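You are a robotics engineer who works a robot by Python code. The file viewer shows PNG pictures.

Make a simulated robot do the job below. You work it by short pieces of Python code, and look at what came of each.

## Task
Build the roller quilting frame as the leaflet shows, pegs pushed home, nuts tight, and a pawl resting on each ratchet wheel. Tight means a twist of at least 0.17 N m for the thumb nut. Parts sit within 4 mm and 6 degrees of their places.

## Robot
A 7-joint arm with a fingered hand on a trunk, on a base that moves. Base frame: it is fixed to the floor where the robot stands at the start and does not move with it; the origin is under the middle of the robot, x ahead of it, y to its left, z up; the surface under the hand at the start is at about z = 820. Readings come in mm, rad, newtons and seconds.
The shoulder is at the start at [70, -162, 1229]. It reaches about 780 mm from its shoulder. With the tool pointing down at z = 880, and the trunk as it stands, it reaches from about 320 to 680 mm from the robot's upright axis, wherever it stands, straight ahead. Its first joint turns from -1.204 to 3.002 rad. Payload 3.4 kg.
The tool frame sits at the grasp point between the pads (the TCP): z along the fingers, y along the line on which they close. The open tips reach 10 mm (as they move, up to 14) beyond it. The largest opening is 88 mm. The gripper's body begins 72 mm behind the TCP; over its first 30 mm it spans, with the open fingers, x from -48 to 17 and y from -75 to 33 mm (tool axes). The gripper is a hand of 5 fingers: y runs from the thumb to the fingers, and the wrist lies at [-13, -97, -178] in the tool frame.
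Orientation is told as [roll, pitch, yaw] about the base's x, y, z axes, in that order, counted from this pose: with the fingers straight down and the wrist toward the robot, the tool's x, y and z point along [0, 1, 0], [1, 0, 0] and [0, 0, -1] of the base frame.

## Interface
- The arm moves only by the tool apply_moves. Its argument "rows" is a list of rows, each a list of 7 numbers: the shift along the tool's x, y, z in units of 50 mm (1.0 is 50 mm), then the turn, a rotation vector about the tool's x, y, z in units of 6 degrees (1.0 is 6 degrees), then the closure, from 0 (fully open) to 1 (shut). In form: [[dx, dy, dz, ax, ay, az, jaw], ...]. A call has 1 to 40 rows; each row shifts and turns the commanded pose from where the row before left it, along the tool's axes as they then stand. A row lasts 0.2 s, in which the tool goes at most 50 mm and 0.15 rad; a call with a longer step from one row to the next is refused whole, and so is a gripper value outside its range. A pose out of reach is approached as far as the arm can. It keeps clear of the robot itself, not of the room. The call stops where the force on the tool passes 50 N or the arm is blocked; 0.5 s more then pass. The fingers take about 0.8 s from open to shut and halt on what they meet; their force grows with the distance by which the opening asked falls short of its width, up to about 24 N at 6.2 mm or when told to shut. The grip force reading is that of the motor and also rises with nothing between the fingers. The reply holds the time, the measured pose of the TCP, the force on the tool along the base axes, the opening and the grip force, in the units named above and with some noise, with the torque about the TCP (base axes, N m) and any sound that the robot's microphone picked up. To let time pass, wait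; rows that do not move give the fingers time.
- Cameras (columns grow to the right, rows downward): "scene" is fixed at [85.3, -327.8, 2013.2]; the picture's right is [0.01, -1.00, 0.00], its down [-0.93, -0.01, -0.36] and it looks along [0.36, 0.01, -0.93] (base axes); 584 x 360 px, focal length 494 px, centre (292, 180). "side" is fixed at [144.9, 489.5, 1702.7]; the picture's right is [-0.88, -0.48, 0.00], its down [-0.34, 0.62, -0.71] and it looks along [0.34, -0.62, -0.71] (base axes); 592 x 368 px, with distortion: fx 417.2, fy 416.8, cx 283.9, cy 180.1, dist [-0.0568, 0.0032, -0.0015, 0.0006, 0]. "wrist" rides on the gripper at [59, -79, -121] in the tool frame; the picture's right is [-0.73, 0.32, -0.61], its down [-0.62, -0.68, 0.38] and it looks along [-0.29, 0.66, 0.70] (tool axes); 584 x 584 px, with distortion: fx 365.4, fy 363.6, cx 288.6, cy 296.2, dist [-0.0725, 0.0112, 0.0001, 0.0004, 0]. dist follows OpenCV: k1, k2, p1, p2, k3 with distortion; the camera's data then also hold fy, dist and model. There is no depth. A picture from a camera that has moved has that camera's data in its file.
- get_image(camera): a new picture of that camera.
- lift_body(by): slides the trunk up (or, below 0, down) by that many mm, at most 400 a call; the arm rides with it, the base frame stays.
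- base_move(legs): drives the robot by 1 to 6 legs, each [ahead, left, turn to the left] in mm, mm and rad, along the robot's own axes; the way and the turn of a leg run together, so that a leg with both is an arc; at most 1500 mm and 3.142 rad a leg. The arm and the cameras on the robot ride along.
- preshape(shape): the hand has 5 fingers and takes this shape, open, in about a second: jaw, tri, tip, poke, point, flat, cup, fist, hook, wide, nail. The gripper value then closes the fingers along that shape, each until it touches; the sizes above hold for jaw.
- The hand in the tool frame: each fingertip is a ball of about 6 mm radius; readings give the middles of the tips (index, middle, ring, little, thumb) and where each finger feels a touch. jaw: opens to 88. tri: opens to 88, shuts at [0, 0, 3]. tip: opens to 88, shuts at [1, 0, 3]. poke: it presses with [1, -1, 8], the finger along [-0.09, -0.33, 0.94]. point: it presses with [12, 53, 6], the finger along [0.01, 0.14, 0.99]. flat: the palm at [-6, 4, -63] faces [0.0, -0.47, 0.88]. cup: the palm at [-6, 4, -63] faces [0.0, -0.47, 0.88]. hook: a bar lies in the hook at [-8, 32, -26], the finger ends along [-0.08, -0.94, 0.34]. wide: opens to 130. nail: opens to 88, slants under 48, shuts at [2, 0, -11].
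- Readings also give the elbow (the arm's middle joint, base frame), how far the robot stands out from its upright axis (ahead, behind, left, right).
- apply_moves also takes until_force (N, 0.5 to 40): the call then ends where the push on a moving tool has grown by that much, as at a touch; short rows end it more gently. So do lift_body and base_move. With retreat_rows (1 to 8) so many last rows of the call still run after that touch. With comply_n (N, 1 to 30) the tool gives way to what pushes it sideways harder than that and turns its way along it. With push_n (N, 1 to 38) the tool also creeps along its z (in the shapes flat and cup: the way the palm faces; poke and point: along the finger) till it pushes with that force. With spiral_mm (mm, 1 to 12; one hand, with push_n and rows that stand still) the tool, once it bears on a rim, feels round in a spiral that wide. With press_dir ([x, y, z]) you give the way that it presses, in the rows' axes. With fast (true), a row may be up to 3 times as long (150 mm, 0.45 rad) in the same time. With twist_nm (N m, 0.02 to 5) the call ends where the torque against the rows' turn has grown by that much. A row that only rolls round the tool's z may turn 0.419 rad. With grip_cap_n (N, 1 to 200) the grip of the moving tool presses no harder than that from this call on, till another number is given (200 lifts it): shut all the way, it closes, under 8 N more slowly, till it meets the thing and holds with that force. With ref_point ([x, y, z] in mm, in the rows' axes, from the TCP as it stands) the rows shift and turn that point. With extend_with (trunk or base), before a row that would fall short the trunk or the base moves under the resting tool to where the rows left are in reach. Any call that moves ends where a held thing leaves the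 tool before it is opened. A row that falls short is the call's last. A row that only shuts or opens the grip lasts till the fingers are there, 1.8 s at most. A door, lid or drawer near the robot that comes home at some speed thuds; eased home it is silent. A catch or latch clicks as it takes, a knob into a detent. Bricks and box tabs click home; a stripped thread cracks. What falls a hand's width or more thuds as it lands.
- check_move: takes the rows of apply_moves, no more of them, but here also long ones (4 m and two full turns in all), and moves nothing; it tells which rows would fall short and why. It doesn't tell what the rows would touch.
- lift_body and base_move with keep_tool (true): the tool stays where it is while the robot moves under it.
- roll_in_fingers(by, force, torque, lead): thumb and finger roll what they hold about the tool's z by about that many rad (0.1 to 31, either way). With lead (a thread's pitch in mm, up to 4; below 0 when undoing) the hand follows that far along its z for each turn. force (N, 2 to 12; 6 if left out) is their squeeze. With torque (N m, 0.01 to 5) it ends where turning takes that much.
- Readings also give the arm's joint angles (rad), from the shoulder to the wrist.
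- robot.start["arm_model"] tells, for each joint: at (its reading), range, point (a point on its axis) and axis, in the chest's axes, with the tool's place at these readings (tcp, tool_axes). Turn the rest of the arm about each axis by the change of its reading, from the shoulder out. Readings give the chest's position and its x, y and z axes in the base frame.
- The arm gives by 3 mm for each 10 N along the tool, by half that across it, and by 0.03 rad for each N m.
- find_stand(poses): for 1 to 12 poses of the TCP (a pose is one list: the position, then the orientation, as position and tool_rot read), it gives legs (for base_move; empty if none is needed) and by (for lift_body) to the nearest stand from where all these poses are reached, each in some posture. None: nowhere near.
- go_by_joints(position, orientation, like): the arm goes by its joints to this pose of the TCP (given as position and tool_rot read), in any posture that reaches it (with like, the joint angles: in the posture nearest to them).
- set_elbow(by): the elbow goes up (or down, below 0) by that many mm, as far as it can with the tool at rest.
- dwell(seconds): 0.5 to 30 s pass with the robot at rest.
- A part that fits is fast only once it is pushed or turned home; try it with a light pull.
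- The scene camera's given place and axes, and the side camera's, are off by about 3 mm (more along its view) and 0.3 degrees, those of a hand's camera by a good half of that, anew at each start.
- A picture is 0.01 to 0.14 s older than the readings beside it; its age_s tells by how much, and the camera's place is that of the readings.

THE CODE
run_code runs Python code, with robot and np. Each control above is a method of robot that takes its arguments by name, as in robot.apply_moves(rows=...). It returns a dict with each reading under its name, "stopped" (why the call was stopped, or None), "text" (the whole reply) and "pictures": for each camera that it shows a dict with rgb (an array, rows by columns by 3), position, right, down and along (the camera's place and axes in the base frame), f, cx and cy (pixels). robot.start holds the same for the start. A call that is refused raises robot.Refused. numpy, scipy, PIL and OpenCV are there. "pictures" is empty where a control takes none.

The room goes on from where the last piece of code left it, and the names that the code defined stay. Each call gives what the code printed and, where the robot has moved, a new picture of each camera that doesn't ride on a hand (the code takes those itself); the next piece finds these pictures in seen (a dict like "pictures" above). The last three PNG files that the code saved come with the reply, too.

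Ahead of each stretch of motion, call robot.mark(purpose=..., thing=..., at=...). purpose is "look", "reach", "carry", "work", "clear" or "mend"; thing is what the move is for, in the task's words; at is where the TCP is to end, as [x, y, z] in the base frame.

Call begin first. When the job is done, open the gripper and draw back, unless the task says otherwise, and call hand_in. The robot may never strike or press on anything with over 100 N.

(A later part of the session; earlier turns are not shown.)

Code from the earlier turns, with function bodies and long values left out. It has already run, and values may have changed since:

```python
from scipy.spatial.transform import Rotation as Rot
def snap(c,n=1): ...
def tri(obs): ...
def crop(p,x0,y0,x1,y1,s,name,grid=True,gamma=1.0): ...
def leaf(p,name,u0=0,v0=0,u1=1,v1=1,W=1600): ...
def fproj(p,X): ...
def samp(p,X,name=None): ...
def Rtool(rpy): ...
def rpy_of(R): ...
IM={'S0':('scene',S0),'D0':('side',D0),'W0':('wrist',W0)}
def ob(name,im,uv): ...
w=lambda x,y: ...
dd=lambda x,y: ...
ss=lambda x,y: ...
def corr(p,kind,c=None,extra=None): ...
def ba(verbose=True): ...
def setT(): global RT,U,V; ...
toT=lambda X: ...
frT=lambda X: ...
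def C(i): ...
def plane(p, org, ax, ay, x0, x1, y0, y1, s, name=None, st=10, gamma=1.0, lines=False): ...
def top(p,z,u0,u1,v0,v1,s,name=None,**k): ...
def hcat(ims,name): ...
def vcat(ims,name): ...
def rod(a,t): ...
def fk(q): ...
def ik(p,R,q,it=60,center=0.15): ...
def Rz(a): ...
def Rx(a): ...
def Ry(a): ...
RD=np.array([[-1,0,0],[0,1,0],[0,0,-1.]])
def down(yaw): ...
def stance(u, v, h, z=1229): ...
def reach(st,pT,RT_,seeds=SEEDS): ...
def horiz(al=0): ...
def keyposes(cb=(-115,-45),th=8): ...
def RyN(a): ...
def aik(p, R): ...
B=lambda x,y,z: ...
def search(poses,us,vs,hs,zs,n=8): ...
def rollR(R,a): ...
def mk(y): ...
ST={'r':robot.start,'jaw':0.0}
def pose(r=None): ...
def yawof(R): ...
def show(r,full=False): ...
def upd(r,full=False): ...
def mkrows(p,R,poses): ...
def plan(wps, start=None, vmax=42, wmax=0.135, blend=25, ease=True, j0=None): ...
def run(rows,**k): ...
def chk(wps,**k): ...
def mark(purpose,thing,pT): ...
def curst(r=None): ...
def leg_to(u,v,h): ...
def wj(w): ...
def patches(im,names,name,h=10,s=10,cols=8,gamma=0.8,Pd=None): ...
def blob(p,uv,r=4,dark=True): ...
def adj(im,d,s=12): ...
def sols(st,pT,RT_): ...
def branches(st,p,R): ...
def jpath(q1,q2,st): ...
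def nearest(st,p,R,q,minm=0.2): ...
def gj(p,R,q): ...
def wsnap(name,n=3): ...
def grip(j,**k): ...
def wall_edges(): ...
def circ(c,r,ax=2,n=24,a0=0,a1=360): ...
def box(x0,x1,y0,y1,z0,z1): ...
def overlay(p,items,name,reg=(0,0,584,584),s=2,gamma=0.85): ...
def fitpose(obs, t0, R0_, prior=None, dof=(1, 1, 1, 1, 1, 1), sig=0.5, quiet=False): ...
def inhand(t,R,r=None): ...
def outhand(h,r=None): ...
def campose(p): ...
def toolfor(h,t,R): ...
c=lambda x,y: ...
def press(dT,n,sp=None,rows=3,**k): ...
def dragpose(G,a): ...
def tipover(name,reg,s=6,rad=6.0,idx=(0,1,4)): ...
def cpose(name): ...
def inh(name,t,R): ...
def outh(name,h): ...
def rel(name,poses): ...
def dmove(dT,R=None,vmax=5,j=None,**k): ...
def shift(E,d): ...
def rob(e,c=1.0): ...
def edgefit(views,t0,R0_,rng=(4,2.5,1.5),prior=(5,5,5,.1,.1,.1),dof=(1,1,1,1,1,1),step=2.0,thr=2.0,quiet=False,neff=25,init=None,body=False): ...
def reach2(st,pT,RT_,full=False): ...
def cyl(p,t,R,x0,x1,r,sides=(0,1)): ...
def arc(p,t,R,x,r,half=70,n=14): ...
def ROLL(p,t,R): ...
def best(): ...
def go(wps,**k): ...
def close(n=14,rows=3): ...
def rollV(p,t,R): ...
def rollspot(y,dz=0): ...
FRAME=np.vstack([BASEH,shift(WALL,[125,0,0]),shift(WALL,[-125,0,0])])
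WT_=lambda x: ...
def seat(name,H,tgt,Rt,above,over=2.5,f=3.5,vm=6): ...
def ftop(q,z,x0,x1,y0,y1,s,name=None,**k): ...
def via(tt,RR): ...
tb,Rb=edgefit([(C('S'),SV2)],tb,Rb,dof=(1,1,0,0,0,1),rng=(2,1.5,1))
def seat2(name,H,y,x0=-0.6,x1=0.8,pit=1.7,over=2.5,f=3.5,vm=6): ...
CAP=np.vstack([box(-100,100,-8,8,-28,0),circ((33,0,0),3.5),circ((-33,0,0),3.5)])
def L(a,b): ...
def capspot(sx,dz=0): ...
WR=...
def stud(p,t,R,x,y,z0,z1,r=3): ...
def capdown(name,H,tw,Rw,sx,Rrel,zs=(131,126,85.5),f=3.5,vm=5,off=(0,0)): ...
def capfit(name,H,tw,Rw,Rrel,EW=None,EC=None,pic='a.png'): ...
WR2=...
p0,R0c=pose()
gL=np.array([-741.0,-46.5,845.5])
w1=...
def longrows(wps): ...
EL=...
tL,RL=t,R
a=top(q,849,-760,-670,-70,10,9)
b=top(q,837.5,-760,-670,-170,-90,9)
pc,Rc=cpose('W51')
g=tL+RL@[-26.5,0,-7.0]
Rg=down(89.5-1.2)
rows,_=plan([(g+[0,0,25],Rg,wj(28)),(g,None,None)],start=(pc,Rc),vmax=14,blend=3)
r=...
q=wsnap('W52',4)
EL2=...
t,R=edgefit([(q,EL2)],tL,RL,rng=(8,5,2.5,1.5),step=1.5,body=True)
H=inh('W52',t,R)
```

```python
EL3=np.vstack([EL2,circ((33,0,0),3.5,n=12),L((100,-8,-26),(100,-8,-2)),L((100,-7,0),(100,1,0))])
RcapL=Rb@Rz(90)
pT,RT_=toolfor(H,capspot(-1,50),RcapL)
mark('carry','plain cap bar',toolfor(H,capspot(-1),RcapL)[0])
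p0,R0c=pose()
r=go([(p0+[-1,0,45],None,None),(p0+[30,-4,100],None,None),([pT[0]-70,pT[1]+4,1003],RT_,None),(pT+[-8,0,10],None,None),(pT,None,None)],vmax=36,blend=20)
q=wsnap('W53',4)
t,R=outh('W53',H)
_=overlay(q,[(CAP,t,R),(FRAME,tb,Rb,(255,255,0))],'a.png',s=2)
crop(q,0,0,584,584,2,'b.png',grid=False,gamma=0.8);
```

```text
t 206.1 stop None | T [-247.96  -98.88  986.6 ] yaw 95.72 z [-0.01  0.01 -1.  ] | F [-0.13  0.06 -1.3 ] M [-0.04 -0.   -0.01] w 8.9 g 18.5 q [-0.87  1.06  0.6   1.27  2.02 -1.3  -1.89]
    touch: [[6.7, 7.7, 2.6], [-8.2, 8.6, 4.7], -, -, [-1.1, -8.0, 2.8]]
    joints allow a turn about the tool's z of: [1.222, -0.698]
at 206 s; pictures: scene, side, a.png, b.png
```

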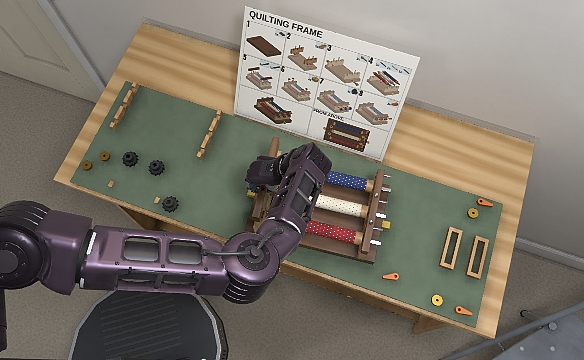

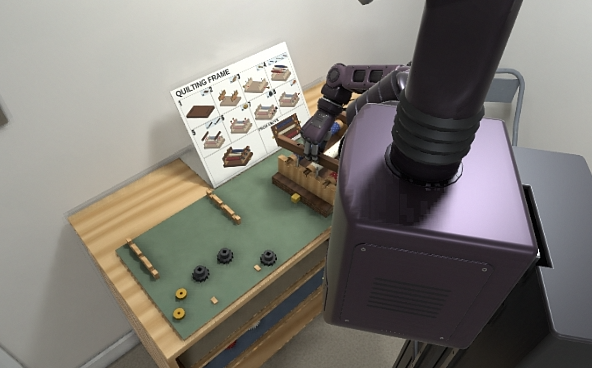

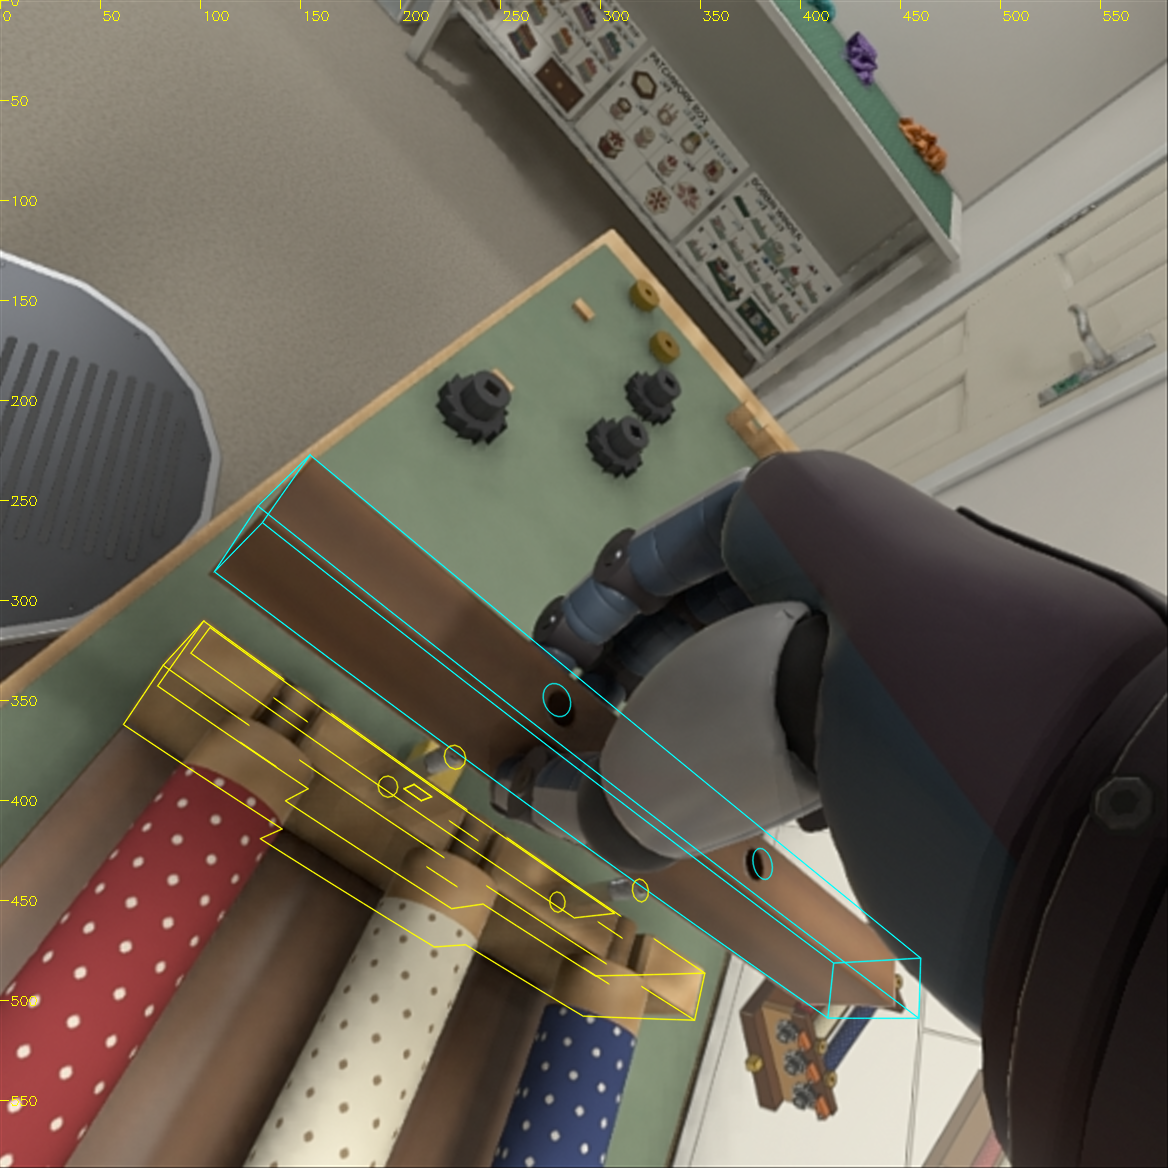

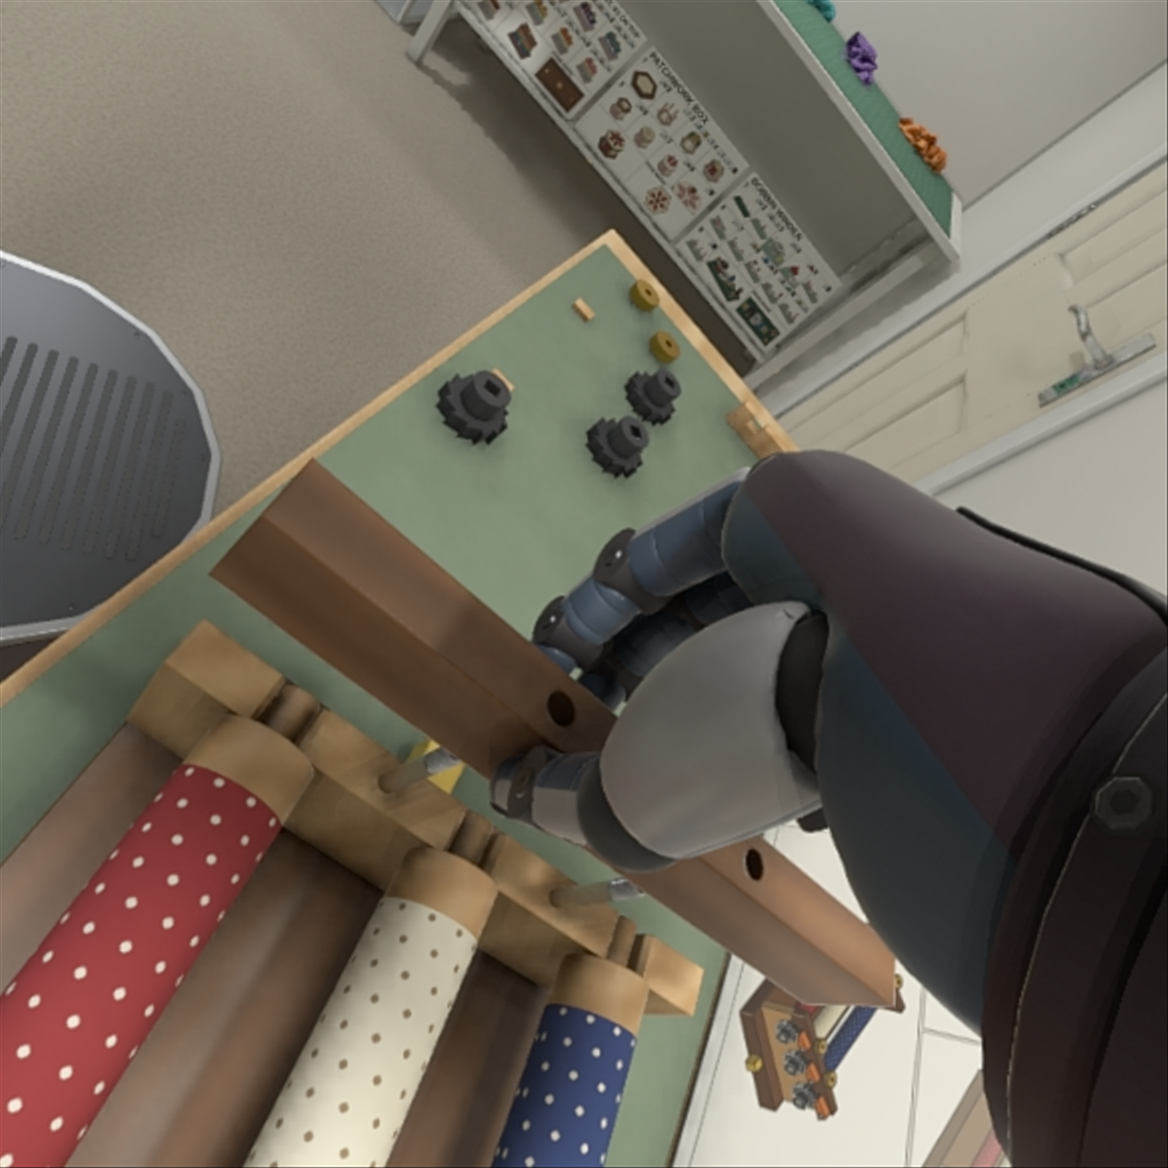

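```python
def rot180(E): return E*np.array([-1,-1,1.])
WL=rot180(WR); WL2=rot180(WR2)
t0_,R0_=t,R
g0=toolfor(H,t,R)[0]
Rinit=R@Ry(3.5); tinit=g0+R@Ry(3.5)@R.T@(t-g0)
t,R=edgefit([(q,EL3)],tinit,Rinit,rng=(8,5,2.5,1.5),step=1.5,body=True)
H=inh('W53',t,R); print(H[0])
EWs=np.vstack([WL,stud(q,tb,Rb,-125,33,64,95),stud(q,tb,Rb,-125,-33,64,95)])
tw,Rw=edgefit([(q,EWs)],tb,Rb,rng=(6,3,1.5),step=1.5,body=True,dof=(1,1,1,0,0,1),prior=(3,3,1.0,.1,.1,.02))
print('wall centre',Rb.T@(tw+Rw@[-125,0,60]-tb))
print('cap in wall frame',Rw.T@(t-tw),Rot.from_matrix(Rw.T@R@Rz(-90)).as_euler('xyz',degrees=True))
_=overlay(q,[(CAP,t,R),(np.vstack([EWs,circ((-125,33,60),3),circ((-125,-33,60),3),circ((-125,33,98),2),circ((-125,-33,98),2)]),tw,Rw,(255,255,0))],'a.png',s=3.6,reg=(50,210,470,520))
```

```text
t [-254.25  -70.17  993.49] rpy [ 0.14  3.23 97.58] n 242 / 250 med 0.23 sd [0.09 0.19 0.27 0.29 0.2  0.13]
[-29.05   1.53  -5.14]
t [-129.95  -57.12  853.03] rpy [0.   0.   5.81] n 220 / 232 med 0.14 sd [0.12 0.18 0.29 0.   0.   0.07]
wall centre [-125.91   -0.6    59.73]
cap in wall frame [-124.97   -0.39  140.46] [-3.23  0.14  1.76]
at 206 s; pictures: a.png
```

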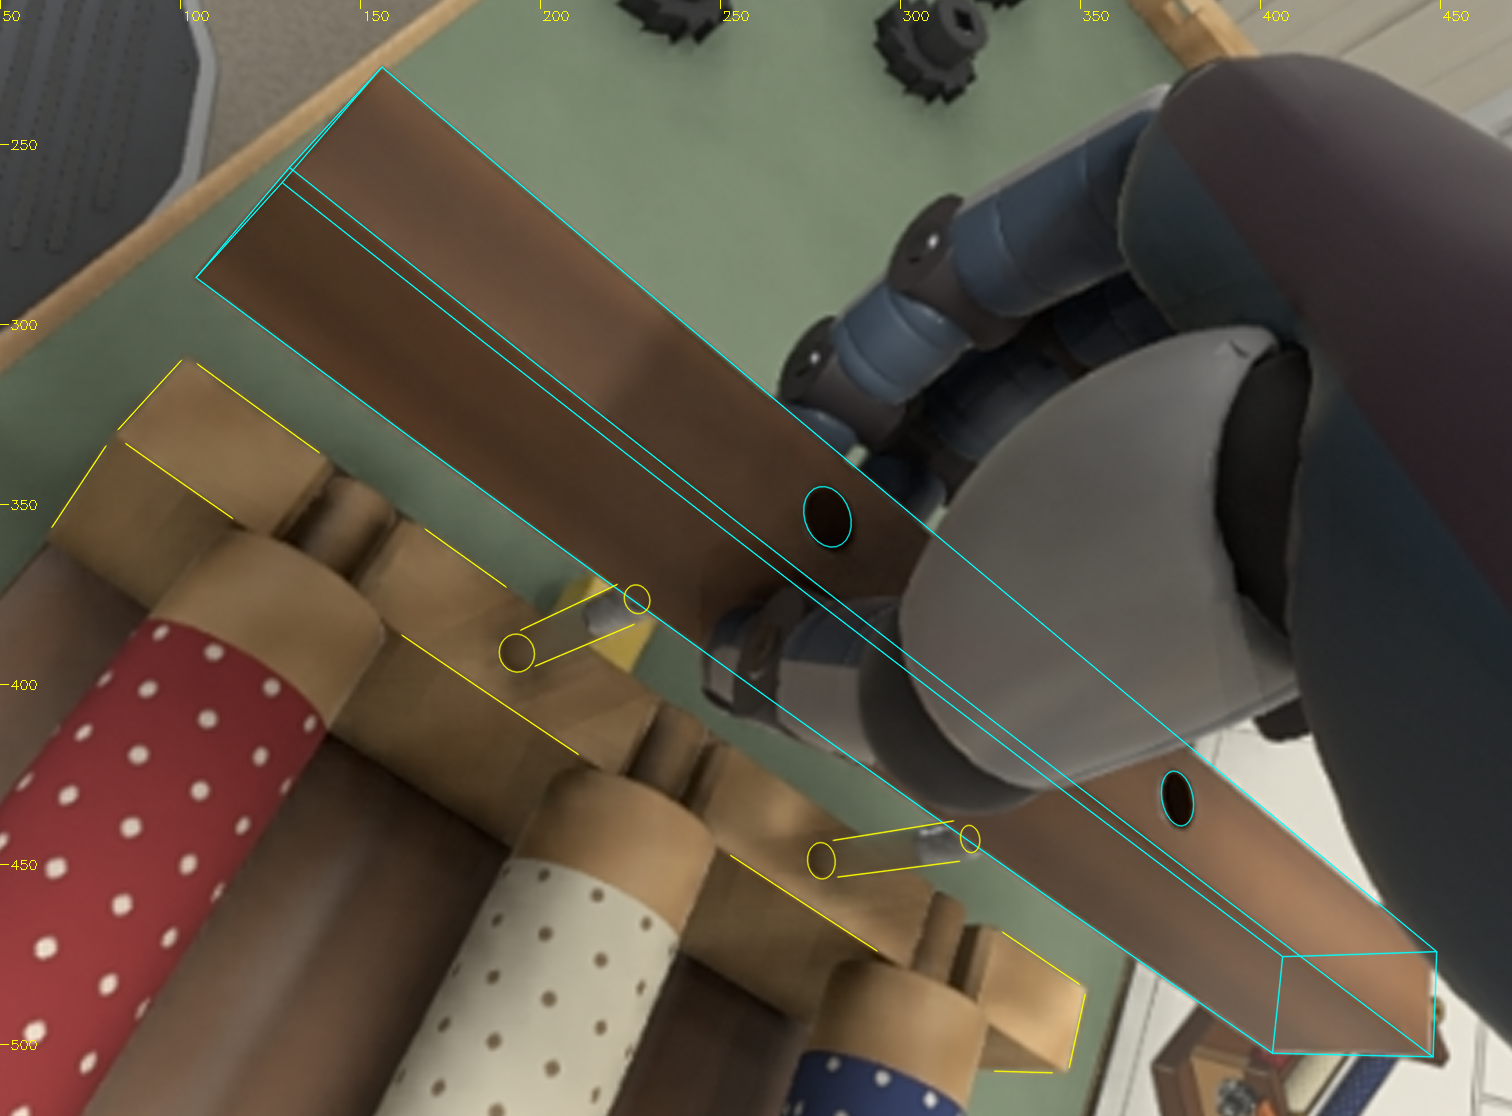

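```python
pc,Rc=cpose('W53')
pT,RT_=toolfor(H,tw+Rw@[-125,0,130],Rw@Rz(90))
r=run(plan([(pT,RT_,None)],start=(pc,Rc),vmax=4,wmax=0.025)[0],until_force=3.5)
q,t,R,tw,Rw,H=capfit('W54',H,tw,Rw,Rz(90),EW=WL,EC=EL3)
```

```text
t 208.3 stop None | T [-249.78  -97.29  974.  ] yaw 94.00 z [-0.02  0.06 -1.  ] | F [-0.03 -0.54 -1.2 ] M [-0.01 -0.03 -0.02] w 8.1 g 17.9 q [-0.84  1.02  0.59  1.28  2.   -1.24 -1.92]
    touch: [[6.4, 6.0, 2.0], [-5.7, 9.0, 2.7], -, -, [-2.9, -8.1, 2.7]]
    joints allow a turn about the tool's z of: [1.047, -1.745]
t [-255.64  -67.17  981.5 ] rpy [-1.4   2.2  96.66] n 84 / 250 med 0.39 sd [0.08 0.26 0.36 0.42 0.21 0.15]
t [-128.58  -57.04  851.42] rpy [0.   0.   5.81] n 132 / 152 med 0.07 sd [0.12 0.15 0.26 0.   0.   0.06]
cap in wall frame [-127.42    2.78  130.08] [-2.2  -1.4   0.91]
at 208 s; pictures: scene, side, a.png
```

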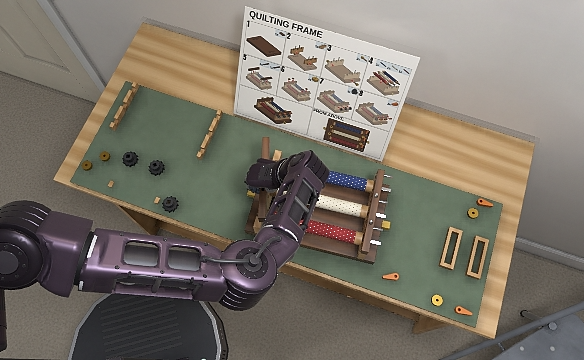

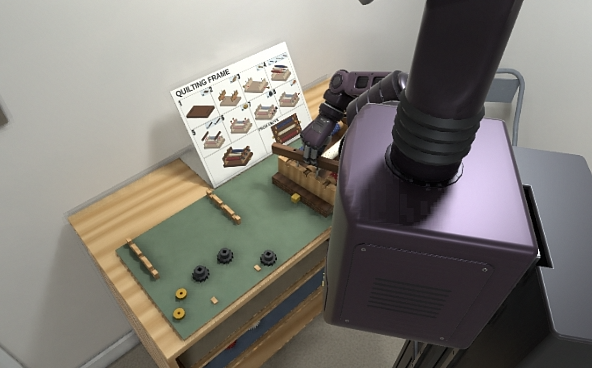

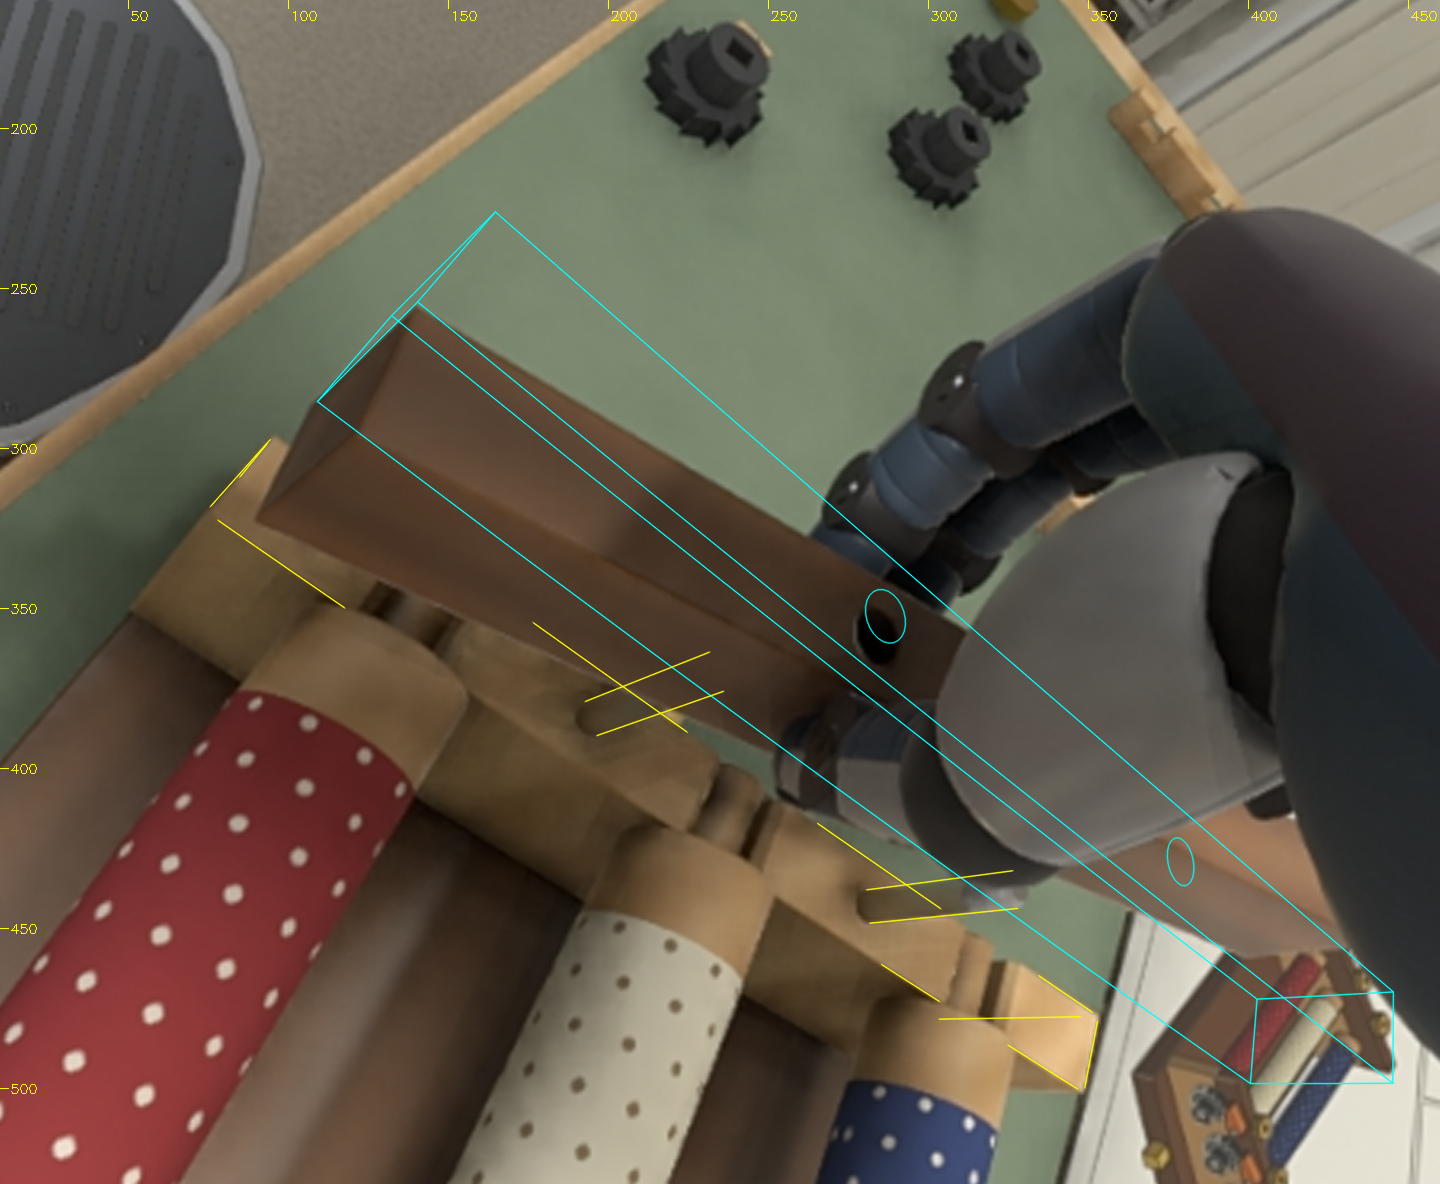

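```python
q=wsnap('W55',4)
crop(q,60,230,460,500,4,'a.png',gamma=0.7)
IM['S']=('scene',snap('scene',4)); IM['D']=('side',snap('side',4)); S,D=C('S'),C('D')
hcat([crop(D,255,115,345,205,8,None,gamma=0.8),crop(S,225,120,315,210,8,None,gamma=0.8)],'b.png')
print(ST['r']['fingertips'])
```

```text
[[7.3, 9.2, 1.2], [-6.4, 11.7, 2.9], [-20.7, -3.1, -55.5], [-31.1, -4.1, -60.3], [-4.4, -11.5, 1.4]]
at 208 s; pictures: a.png, b.png
```

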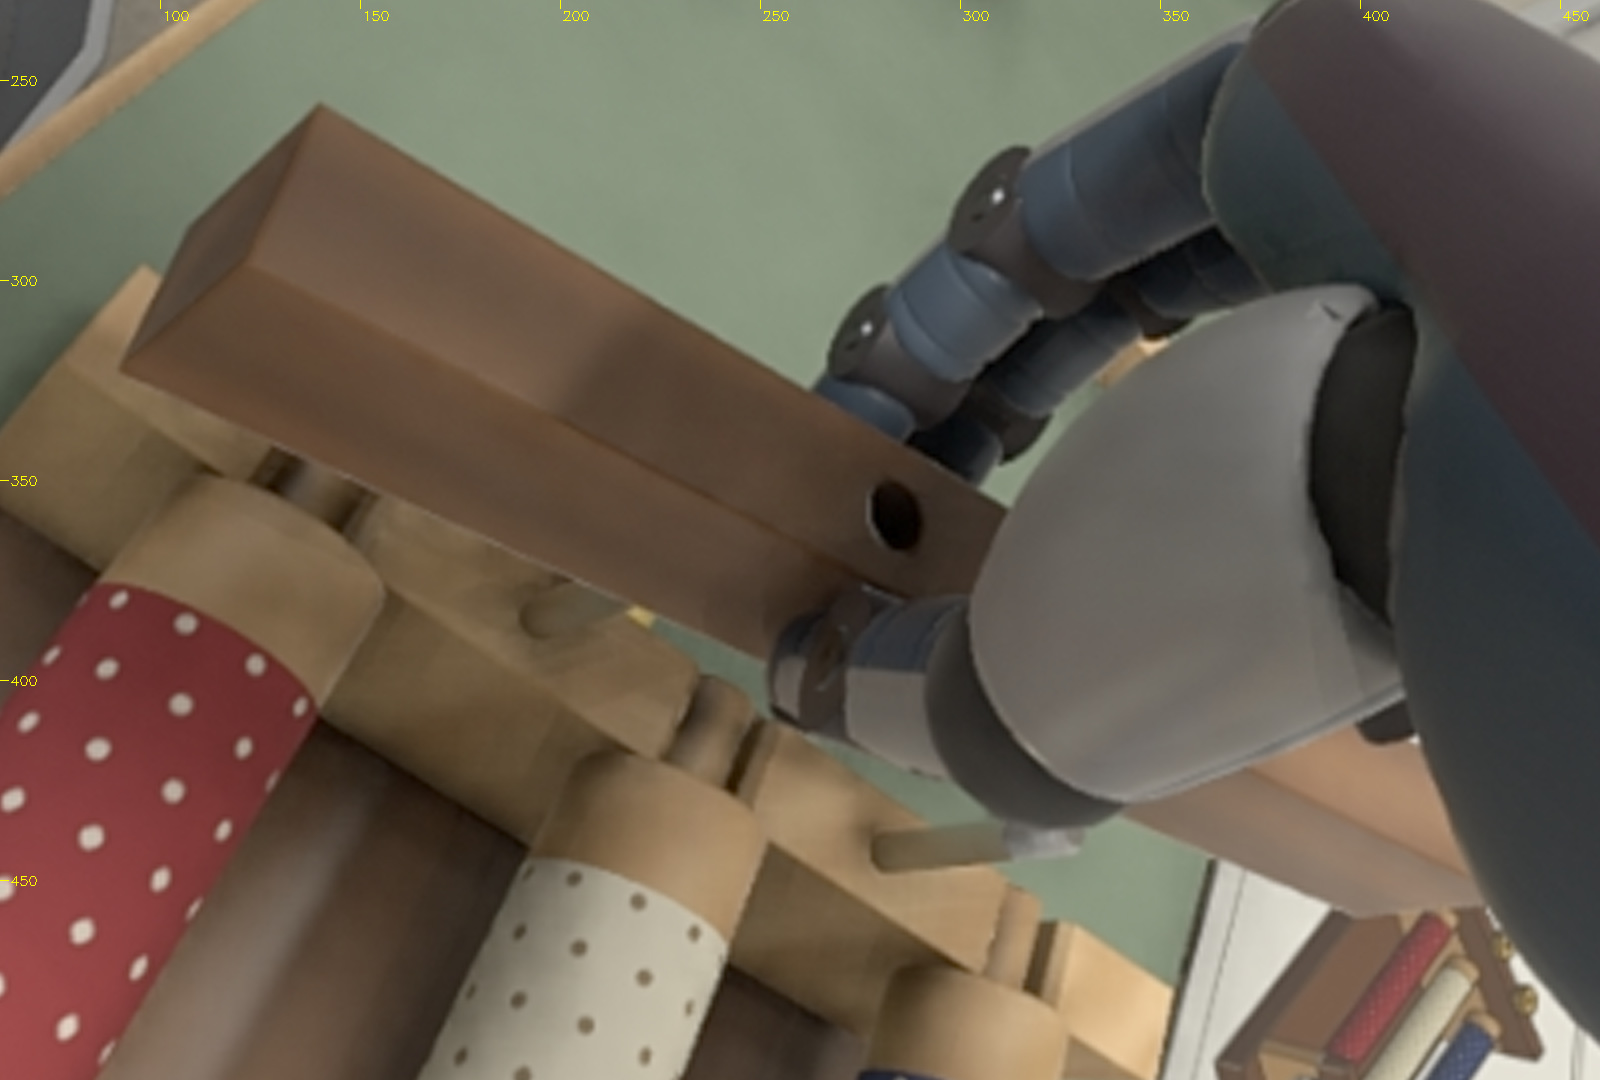

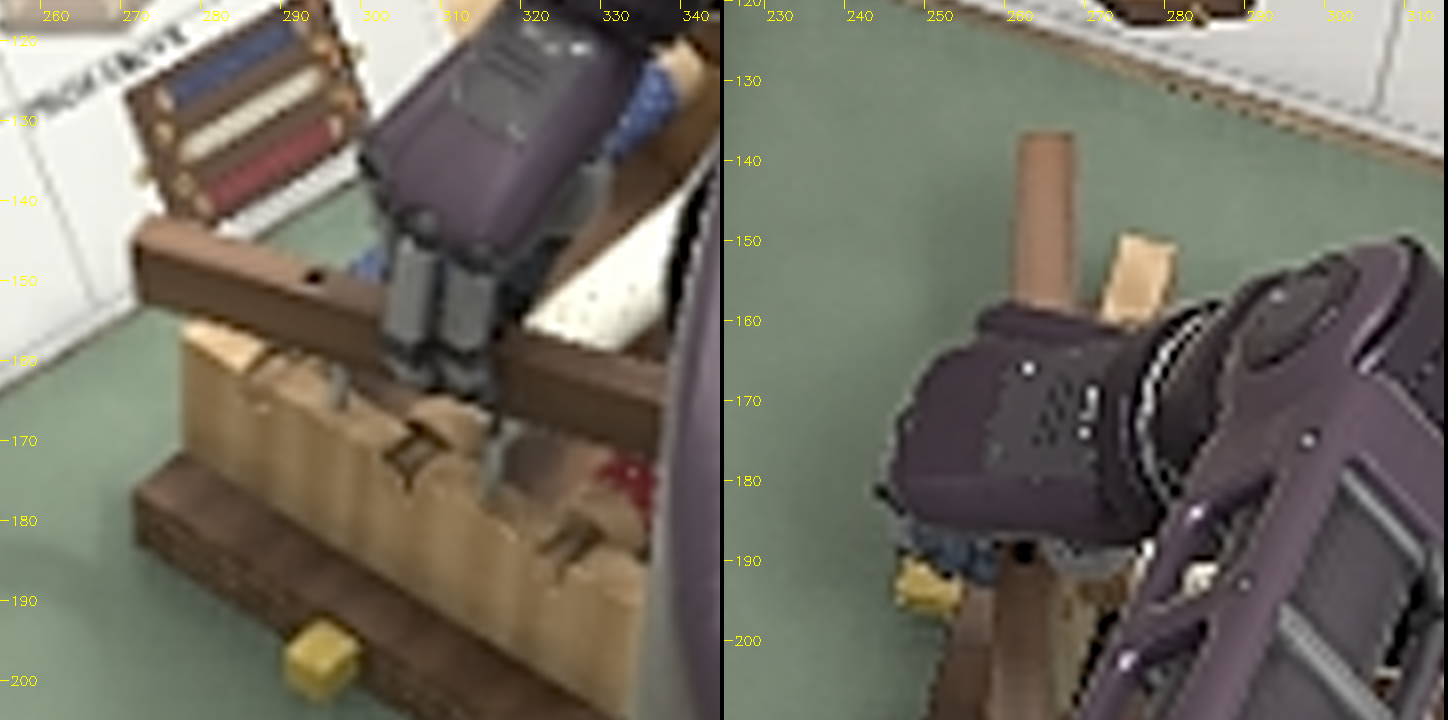

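```python
cv=lambda x,y:(60+x/4,230+y/4)
obs=[(q,(-100,8,0),cv(321,103)),(q,(-100,-8,0),cv(247,262)),(q,(-100,-8,-28),cv(121,371)),(q,(-100,8,-28),cv(190,229)),(q,(-33,0,0),cv(895,515)),(q,(100,-8,-28),cv(1355,917))]
t,R=fitpose(obs,t,R@Rz(10))
EL4=np.vstack([L((-98,8,0),(-30,8,0)),L((-100,-7,0),(-100,7,0)),L((-100,-8,-3),(-100,-8,-26)),L((-100,8,-3),(-100,8,-26)),L((-100,-7,-28),(-100,7,-28)),L((-98,-8,-28),(-42,-8,-28)),L((-98,-8,0),(-42,-8,0)),circ((-33,0,0),3.5,n=12),
   L((45,-8,0),(80,-8,0)),L((40,-8,-28),(98,-8,-28)),L((100,-8,-27),(100,-8,-8))])
t,R=edgefit([(q,EL4)],t,R,rng=(3,2,1.5),step=1.5,body=True)
H=inh('W55',t,R); print(H[0])
EW=np.vstack([WL[i:i+1] for i in (1,5,6,7,8,9)]+[stud(q,tw,Rw,-125,33,64,92),L((-117,-100,55),(-117,-100,5)),L((-118,-100,60),(-132,-100,60))])
tw,Rw=edgefit([(q,EW)],tw,Rw,rng=(3,2,1.5),step=1.5,body=True,dof=(1,1,1,0,0,1),prior=(3,3,1.0,.1,.1,.02))
print('cap in wall frame',Rw.T@(t-tw),Rot.from_matrix(Rw.T@R@Rz(-90)).as_euler('xyz',degrees=True))
_=overlay(q,[(CAP,t,R),(np.vstack([EW,circ((-125,33,60),3),circ((-125,-33,60),3),circ((-125,33,98),2),circ((-125,-33,98),2)]),tw,Rw,(255,255,0))],'a.png',s=3.6,reg=(40,210,470,520))
```

```text
t [-259.81  -67.82  979.57] rot [ -4.2    0.54 108.3 ] res [ 0.1  0.1 -0.  -0.2 -0.4  0.3  0.3 -0.2 -0.1 -0.   0.  -0. ]
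t [-259.64  -68.12  980.2 ] rpy [ -1.52   2.82 108.25] n 245 / 252 med 0.31 sd [0.13 0.24 0.4  0.3  0.24 0.12]
[-29.99   7.35  -4.35]
t [-128.58  -57.07  851.4 ] rpy [0.   0.   5.79] n 161 / 167 med 0.10 sd [0.1  0.16 0.25 0.   0.   0.07]
cap in wall frame [-131.5     2.24  128.79] [-2.82 -1.52 12.53]
at 208 s; pictures: a.png
```

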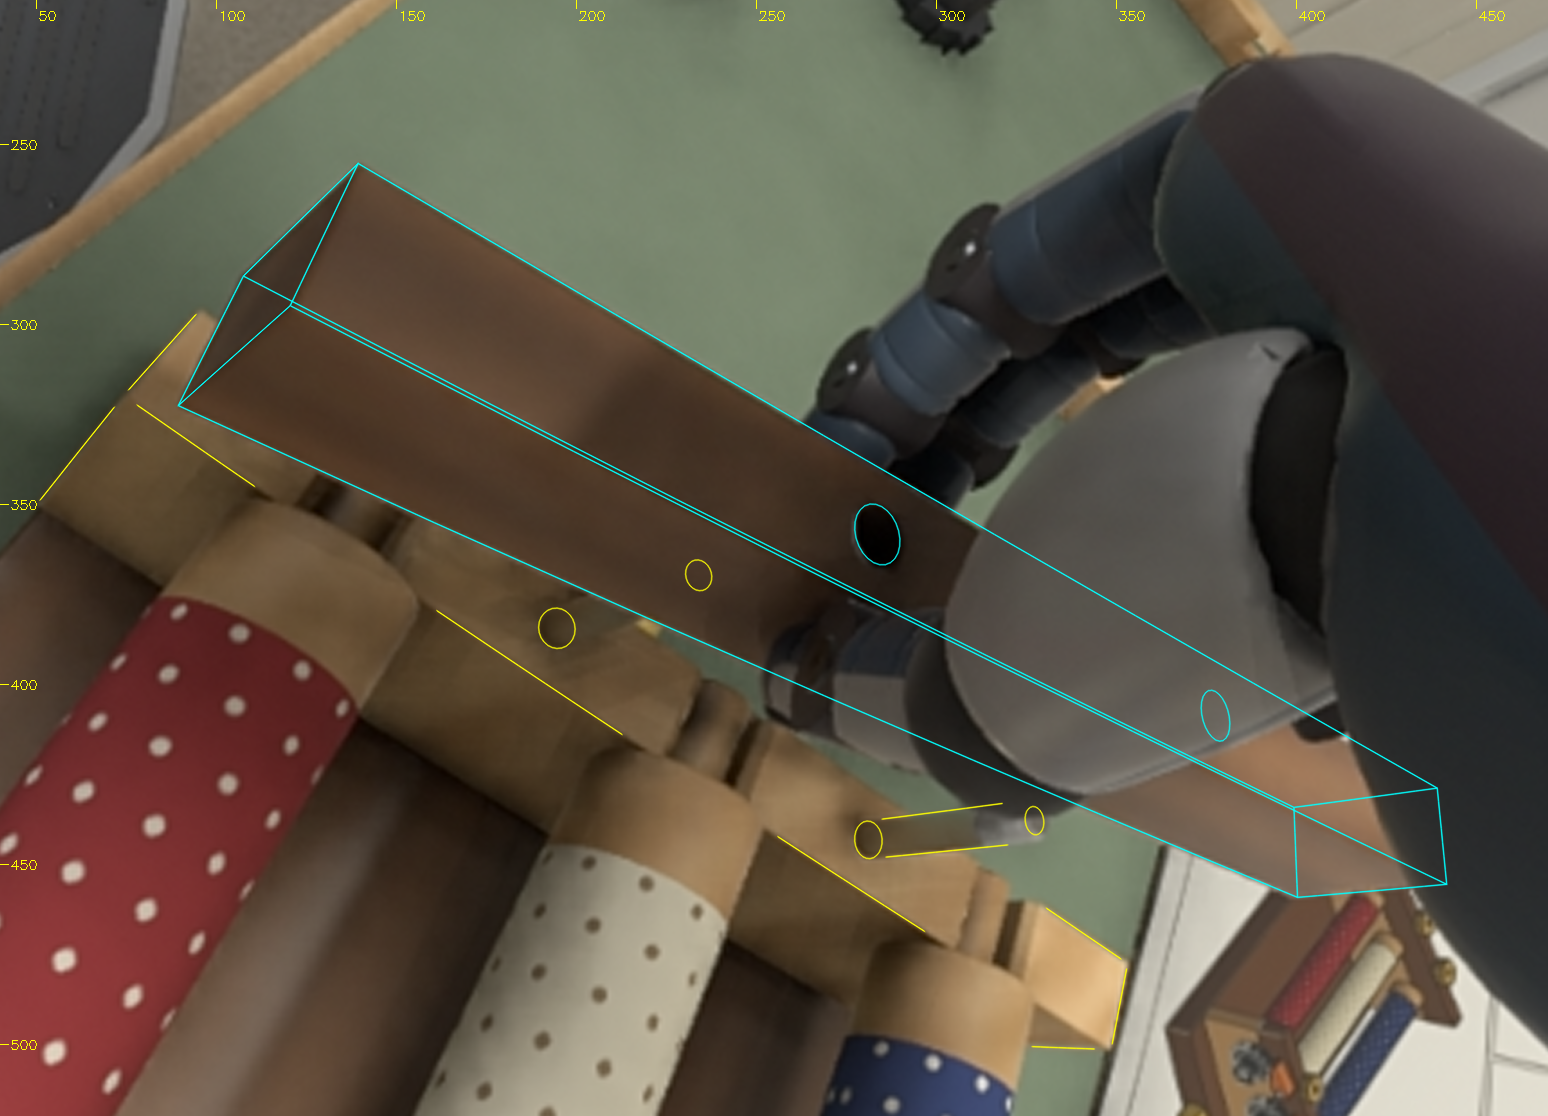

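```python
mark('mend','plain cap bar',toolfor(H,tw+Rw@[-125,0,88],Rw@Rz(90))[0])
pc,Rc=cpose('W55')
pT,RT_=toolfor(H,tw+Rw@[-125,0,131],Rw@Rx(1.0)@Rz(90))
rows=plan([(pT,RT_,None)],start=(pc,Rc),vmax=4,wmax=0.06)[0]
print(robot.check_move(rows=rows)['text'][:80])
r=run(rows,grip_cap_n=16)
print(r['fingertips'])
q,t,R,tw,Rw,H=capfit('W56',H,tw,Rw,Rz(90),EW=EW,EC=EL4)
```

```text
every row is in reach
fingertips at the last pose, as now bent (base frame): [[4
t 210.2 stop None | T [-250.37  -98.34  975.2 ] yaw 81.51 z [-0.03  0.13 -0.99] | F [-0.42  0.91  0.4 ] M [-0.05  0.02 -0.03] w 9.6 g 16.4 q [-0.91  0.89  0.7   1.39  1.98 -1.1  -1.79]
    touch: [[7.0, 6.9, 4.0], [-7.2, 6.9, 3.1], -, -, [-0.4, -9.1, 2.9]]
    joints allow a turn about the tool's z of: [0.873, -2.094]
[[6.8, 11.4, 2.8], [-7.1, 10.2, 3.0], [-20.7, -3.1, -55.5], [-31.1, -4.1, -60.3], [0.9, -12.3, 3.7]]
t [-255.25  -71.73  982.22] rpy [-4.3  -2.29 96.12] n 77 / 252 med 0.49 sd [0.16 0.21 0.34 0.33 0.31 0.15]
t [-129.22  -56.73  851.69] rpy [0.  0.  5.8] n 124 / 167 med 0.14 sd [0.22 0.15 0.69 0.   0.   0.07]
cap in wall frame [-126.9    -2.18  130.53] [ 2.3  -4.3   0.15]
at 210 s; pictures: scene, side, a.png
```

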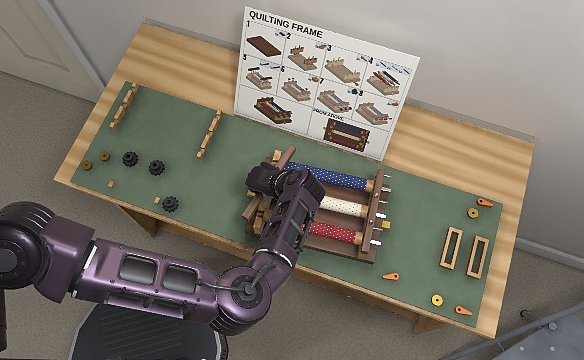

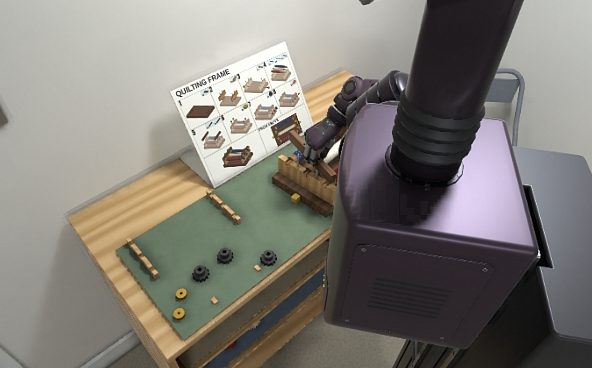

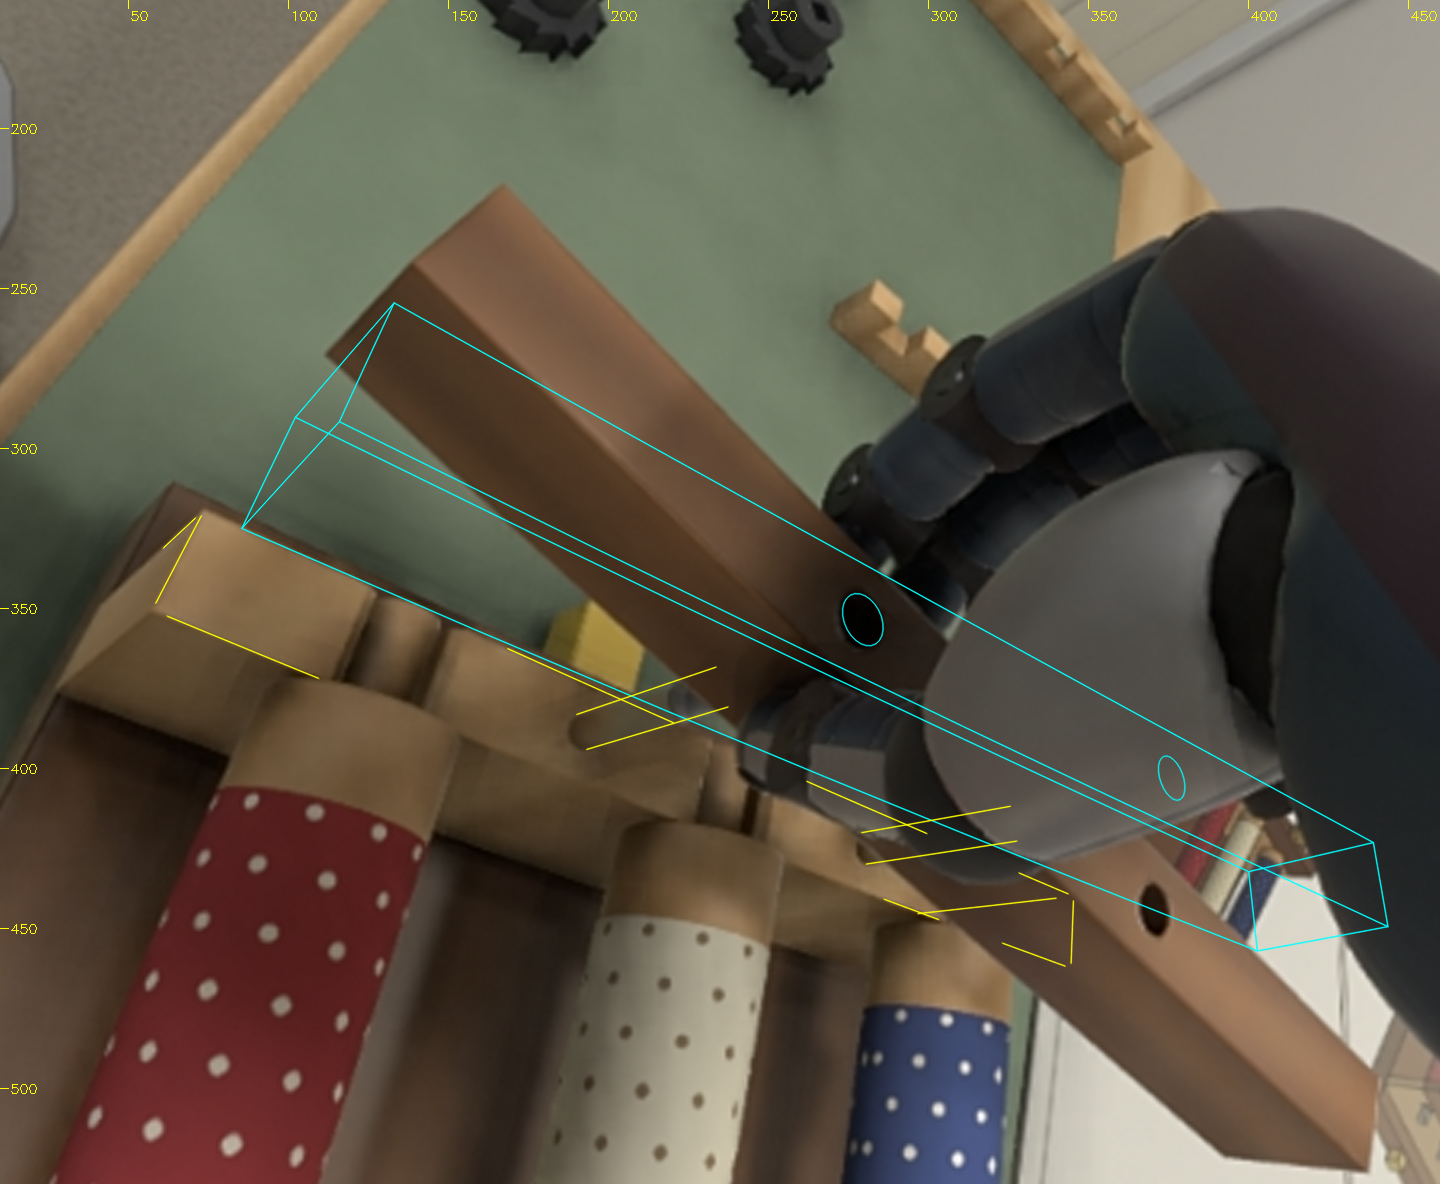

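```python
cv=lambda x,y:(10+x/3.2,160+y/3.2)
obs=[(q,(-100,8,0),cv(504,184)),(q,(-100,-8,0),cv(414,263)),(q,(-100,-8,-28),cv(325,355)),(q,(-33,0,0),cv(862,619)),(q,(33,0,0),cv(1154,909)),(q,(100,-8,-28),cv(1225,1157)),(q,(100,-8,0),cv(1368,1171))]
t,R=fitpose(obs,t,R@Rz(-18))
t,R=edgefit([(q,EL3)],t,R,rng=(3,2,1.5),step=1.5,body=True)
H=inh('W56',t,R); print(H[0],Rot.from_matrix(H[1]@ (RD.T).T.T if 0 else (down(0)@H[1])).as_euler('xyz',degrees=True))
EWn=np.vstack([L((-117,-98,60),(-117,-80,60)),L((-118,-100,60),(-132,-100,60)),L((-133,-98,60),(-133,-76,60)),L((-117,-100,55),(-117,-100,5)),L((-117,-50,60),(-117,-16,60)),L((-133,-56,60),(-133,-42,60)),L((-117,16,60),(-117,40,60)),stud(q,tw,Rw,-125,-33,64,80)])
tw,Rw=edgefit([(q,EWn)],tw,Rw,rng=(3,2,1.5),step=1.5,body=True,dof=(1,1,1,0,0,1),prior=(2,2,1.0,.1,.1,.005))
print('cap in wall frame',Rw.T@(t-tw),Rot.from_matrix(Rw.T@R@Rz(-90)).as_euler('xyz',degrees=True))
_=overlay(q,[(CAP,t,R),(np.vstack([EWn,circ((-125,33,60),3),circ((-125,-33,60),3),circ((-125,33,98),2),circ((-125,-33,98),2)]),tw,Rw,(255,255,0))],'a.png',s=3.4,reg=(20,200,470,540))
```

```text
t [-243.92  -73.32  982.6 ] rot [ 4.14  1.74 78.18] res [ 0.1  0.   0.  -0.5  0.1  0.4 -0.4  0.3  0.2 -0.1 -0.5 -0.4  0.4  0.2]
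t [-243.75  -73.58  982.67] rpy [ 4.64 -1.18 78.12] n 246 / 250 med 0.17 sd [0.09 0.17 0.23 0.28 0.17 0.11]
[-28.18  -2.33  -4.68] [ 1.21  5.58 -3.28]
t [-129.05  -56.79  852.18] rpy [0.   0.   5.79] n 130 / 135 med 0.12 sd [0.2  0.16 0.58 0.   0.   0.08]
cap in wall frame [-115.8    -5.14  130.49] [  1.18   4.64 -17.57]
at 210 s; pictures: a.png
```

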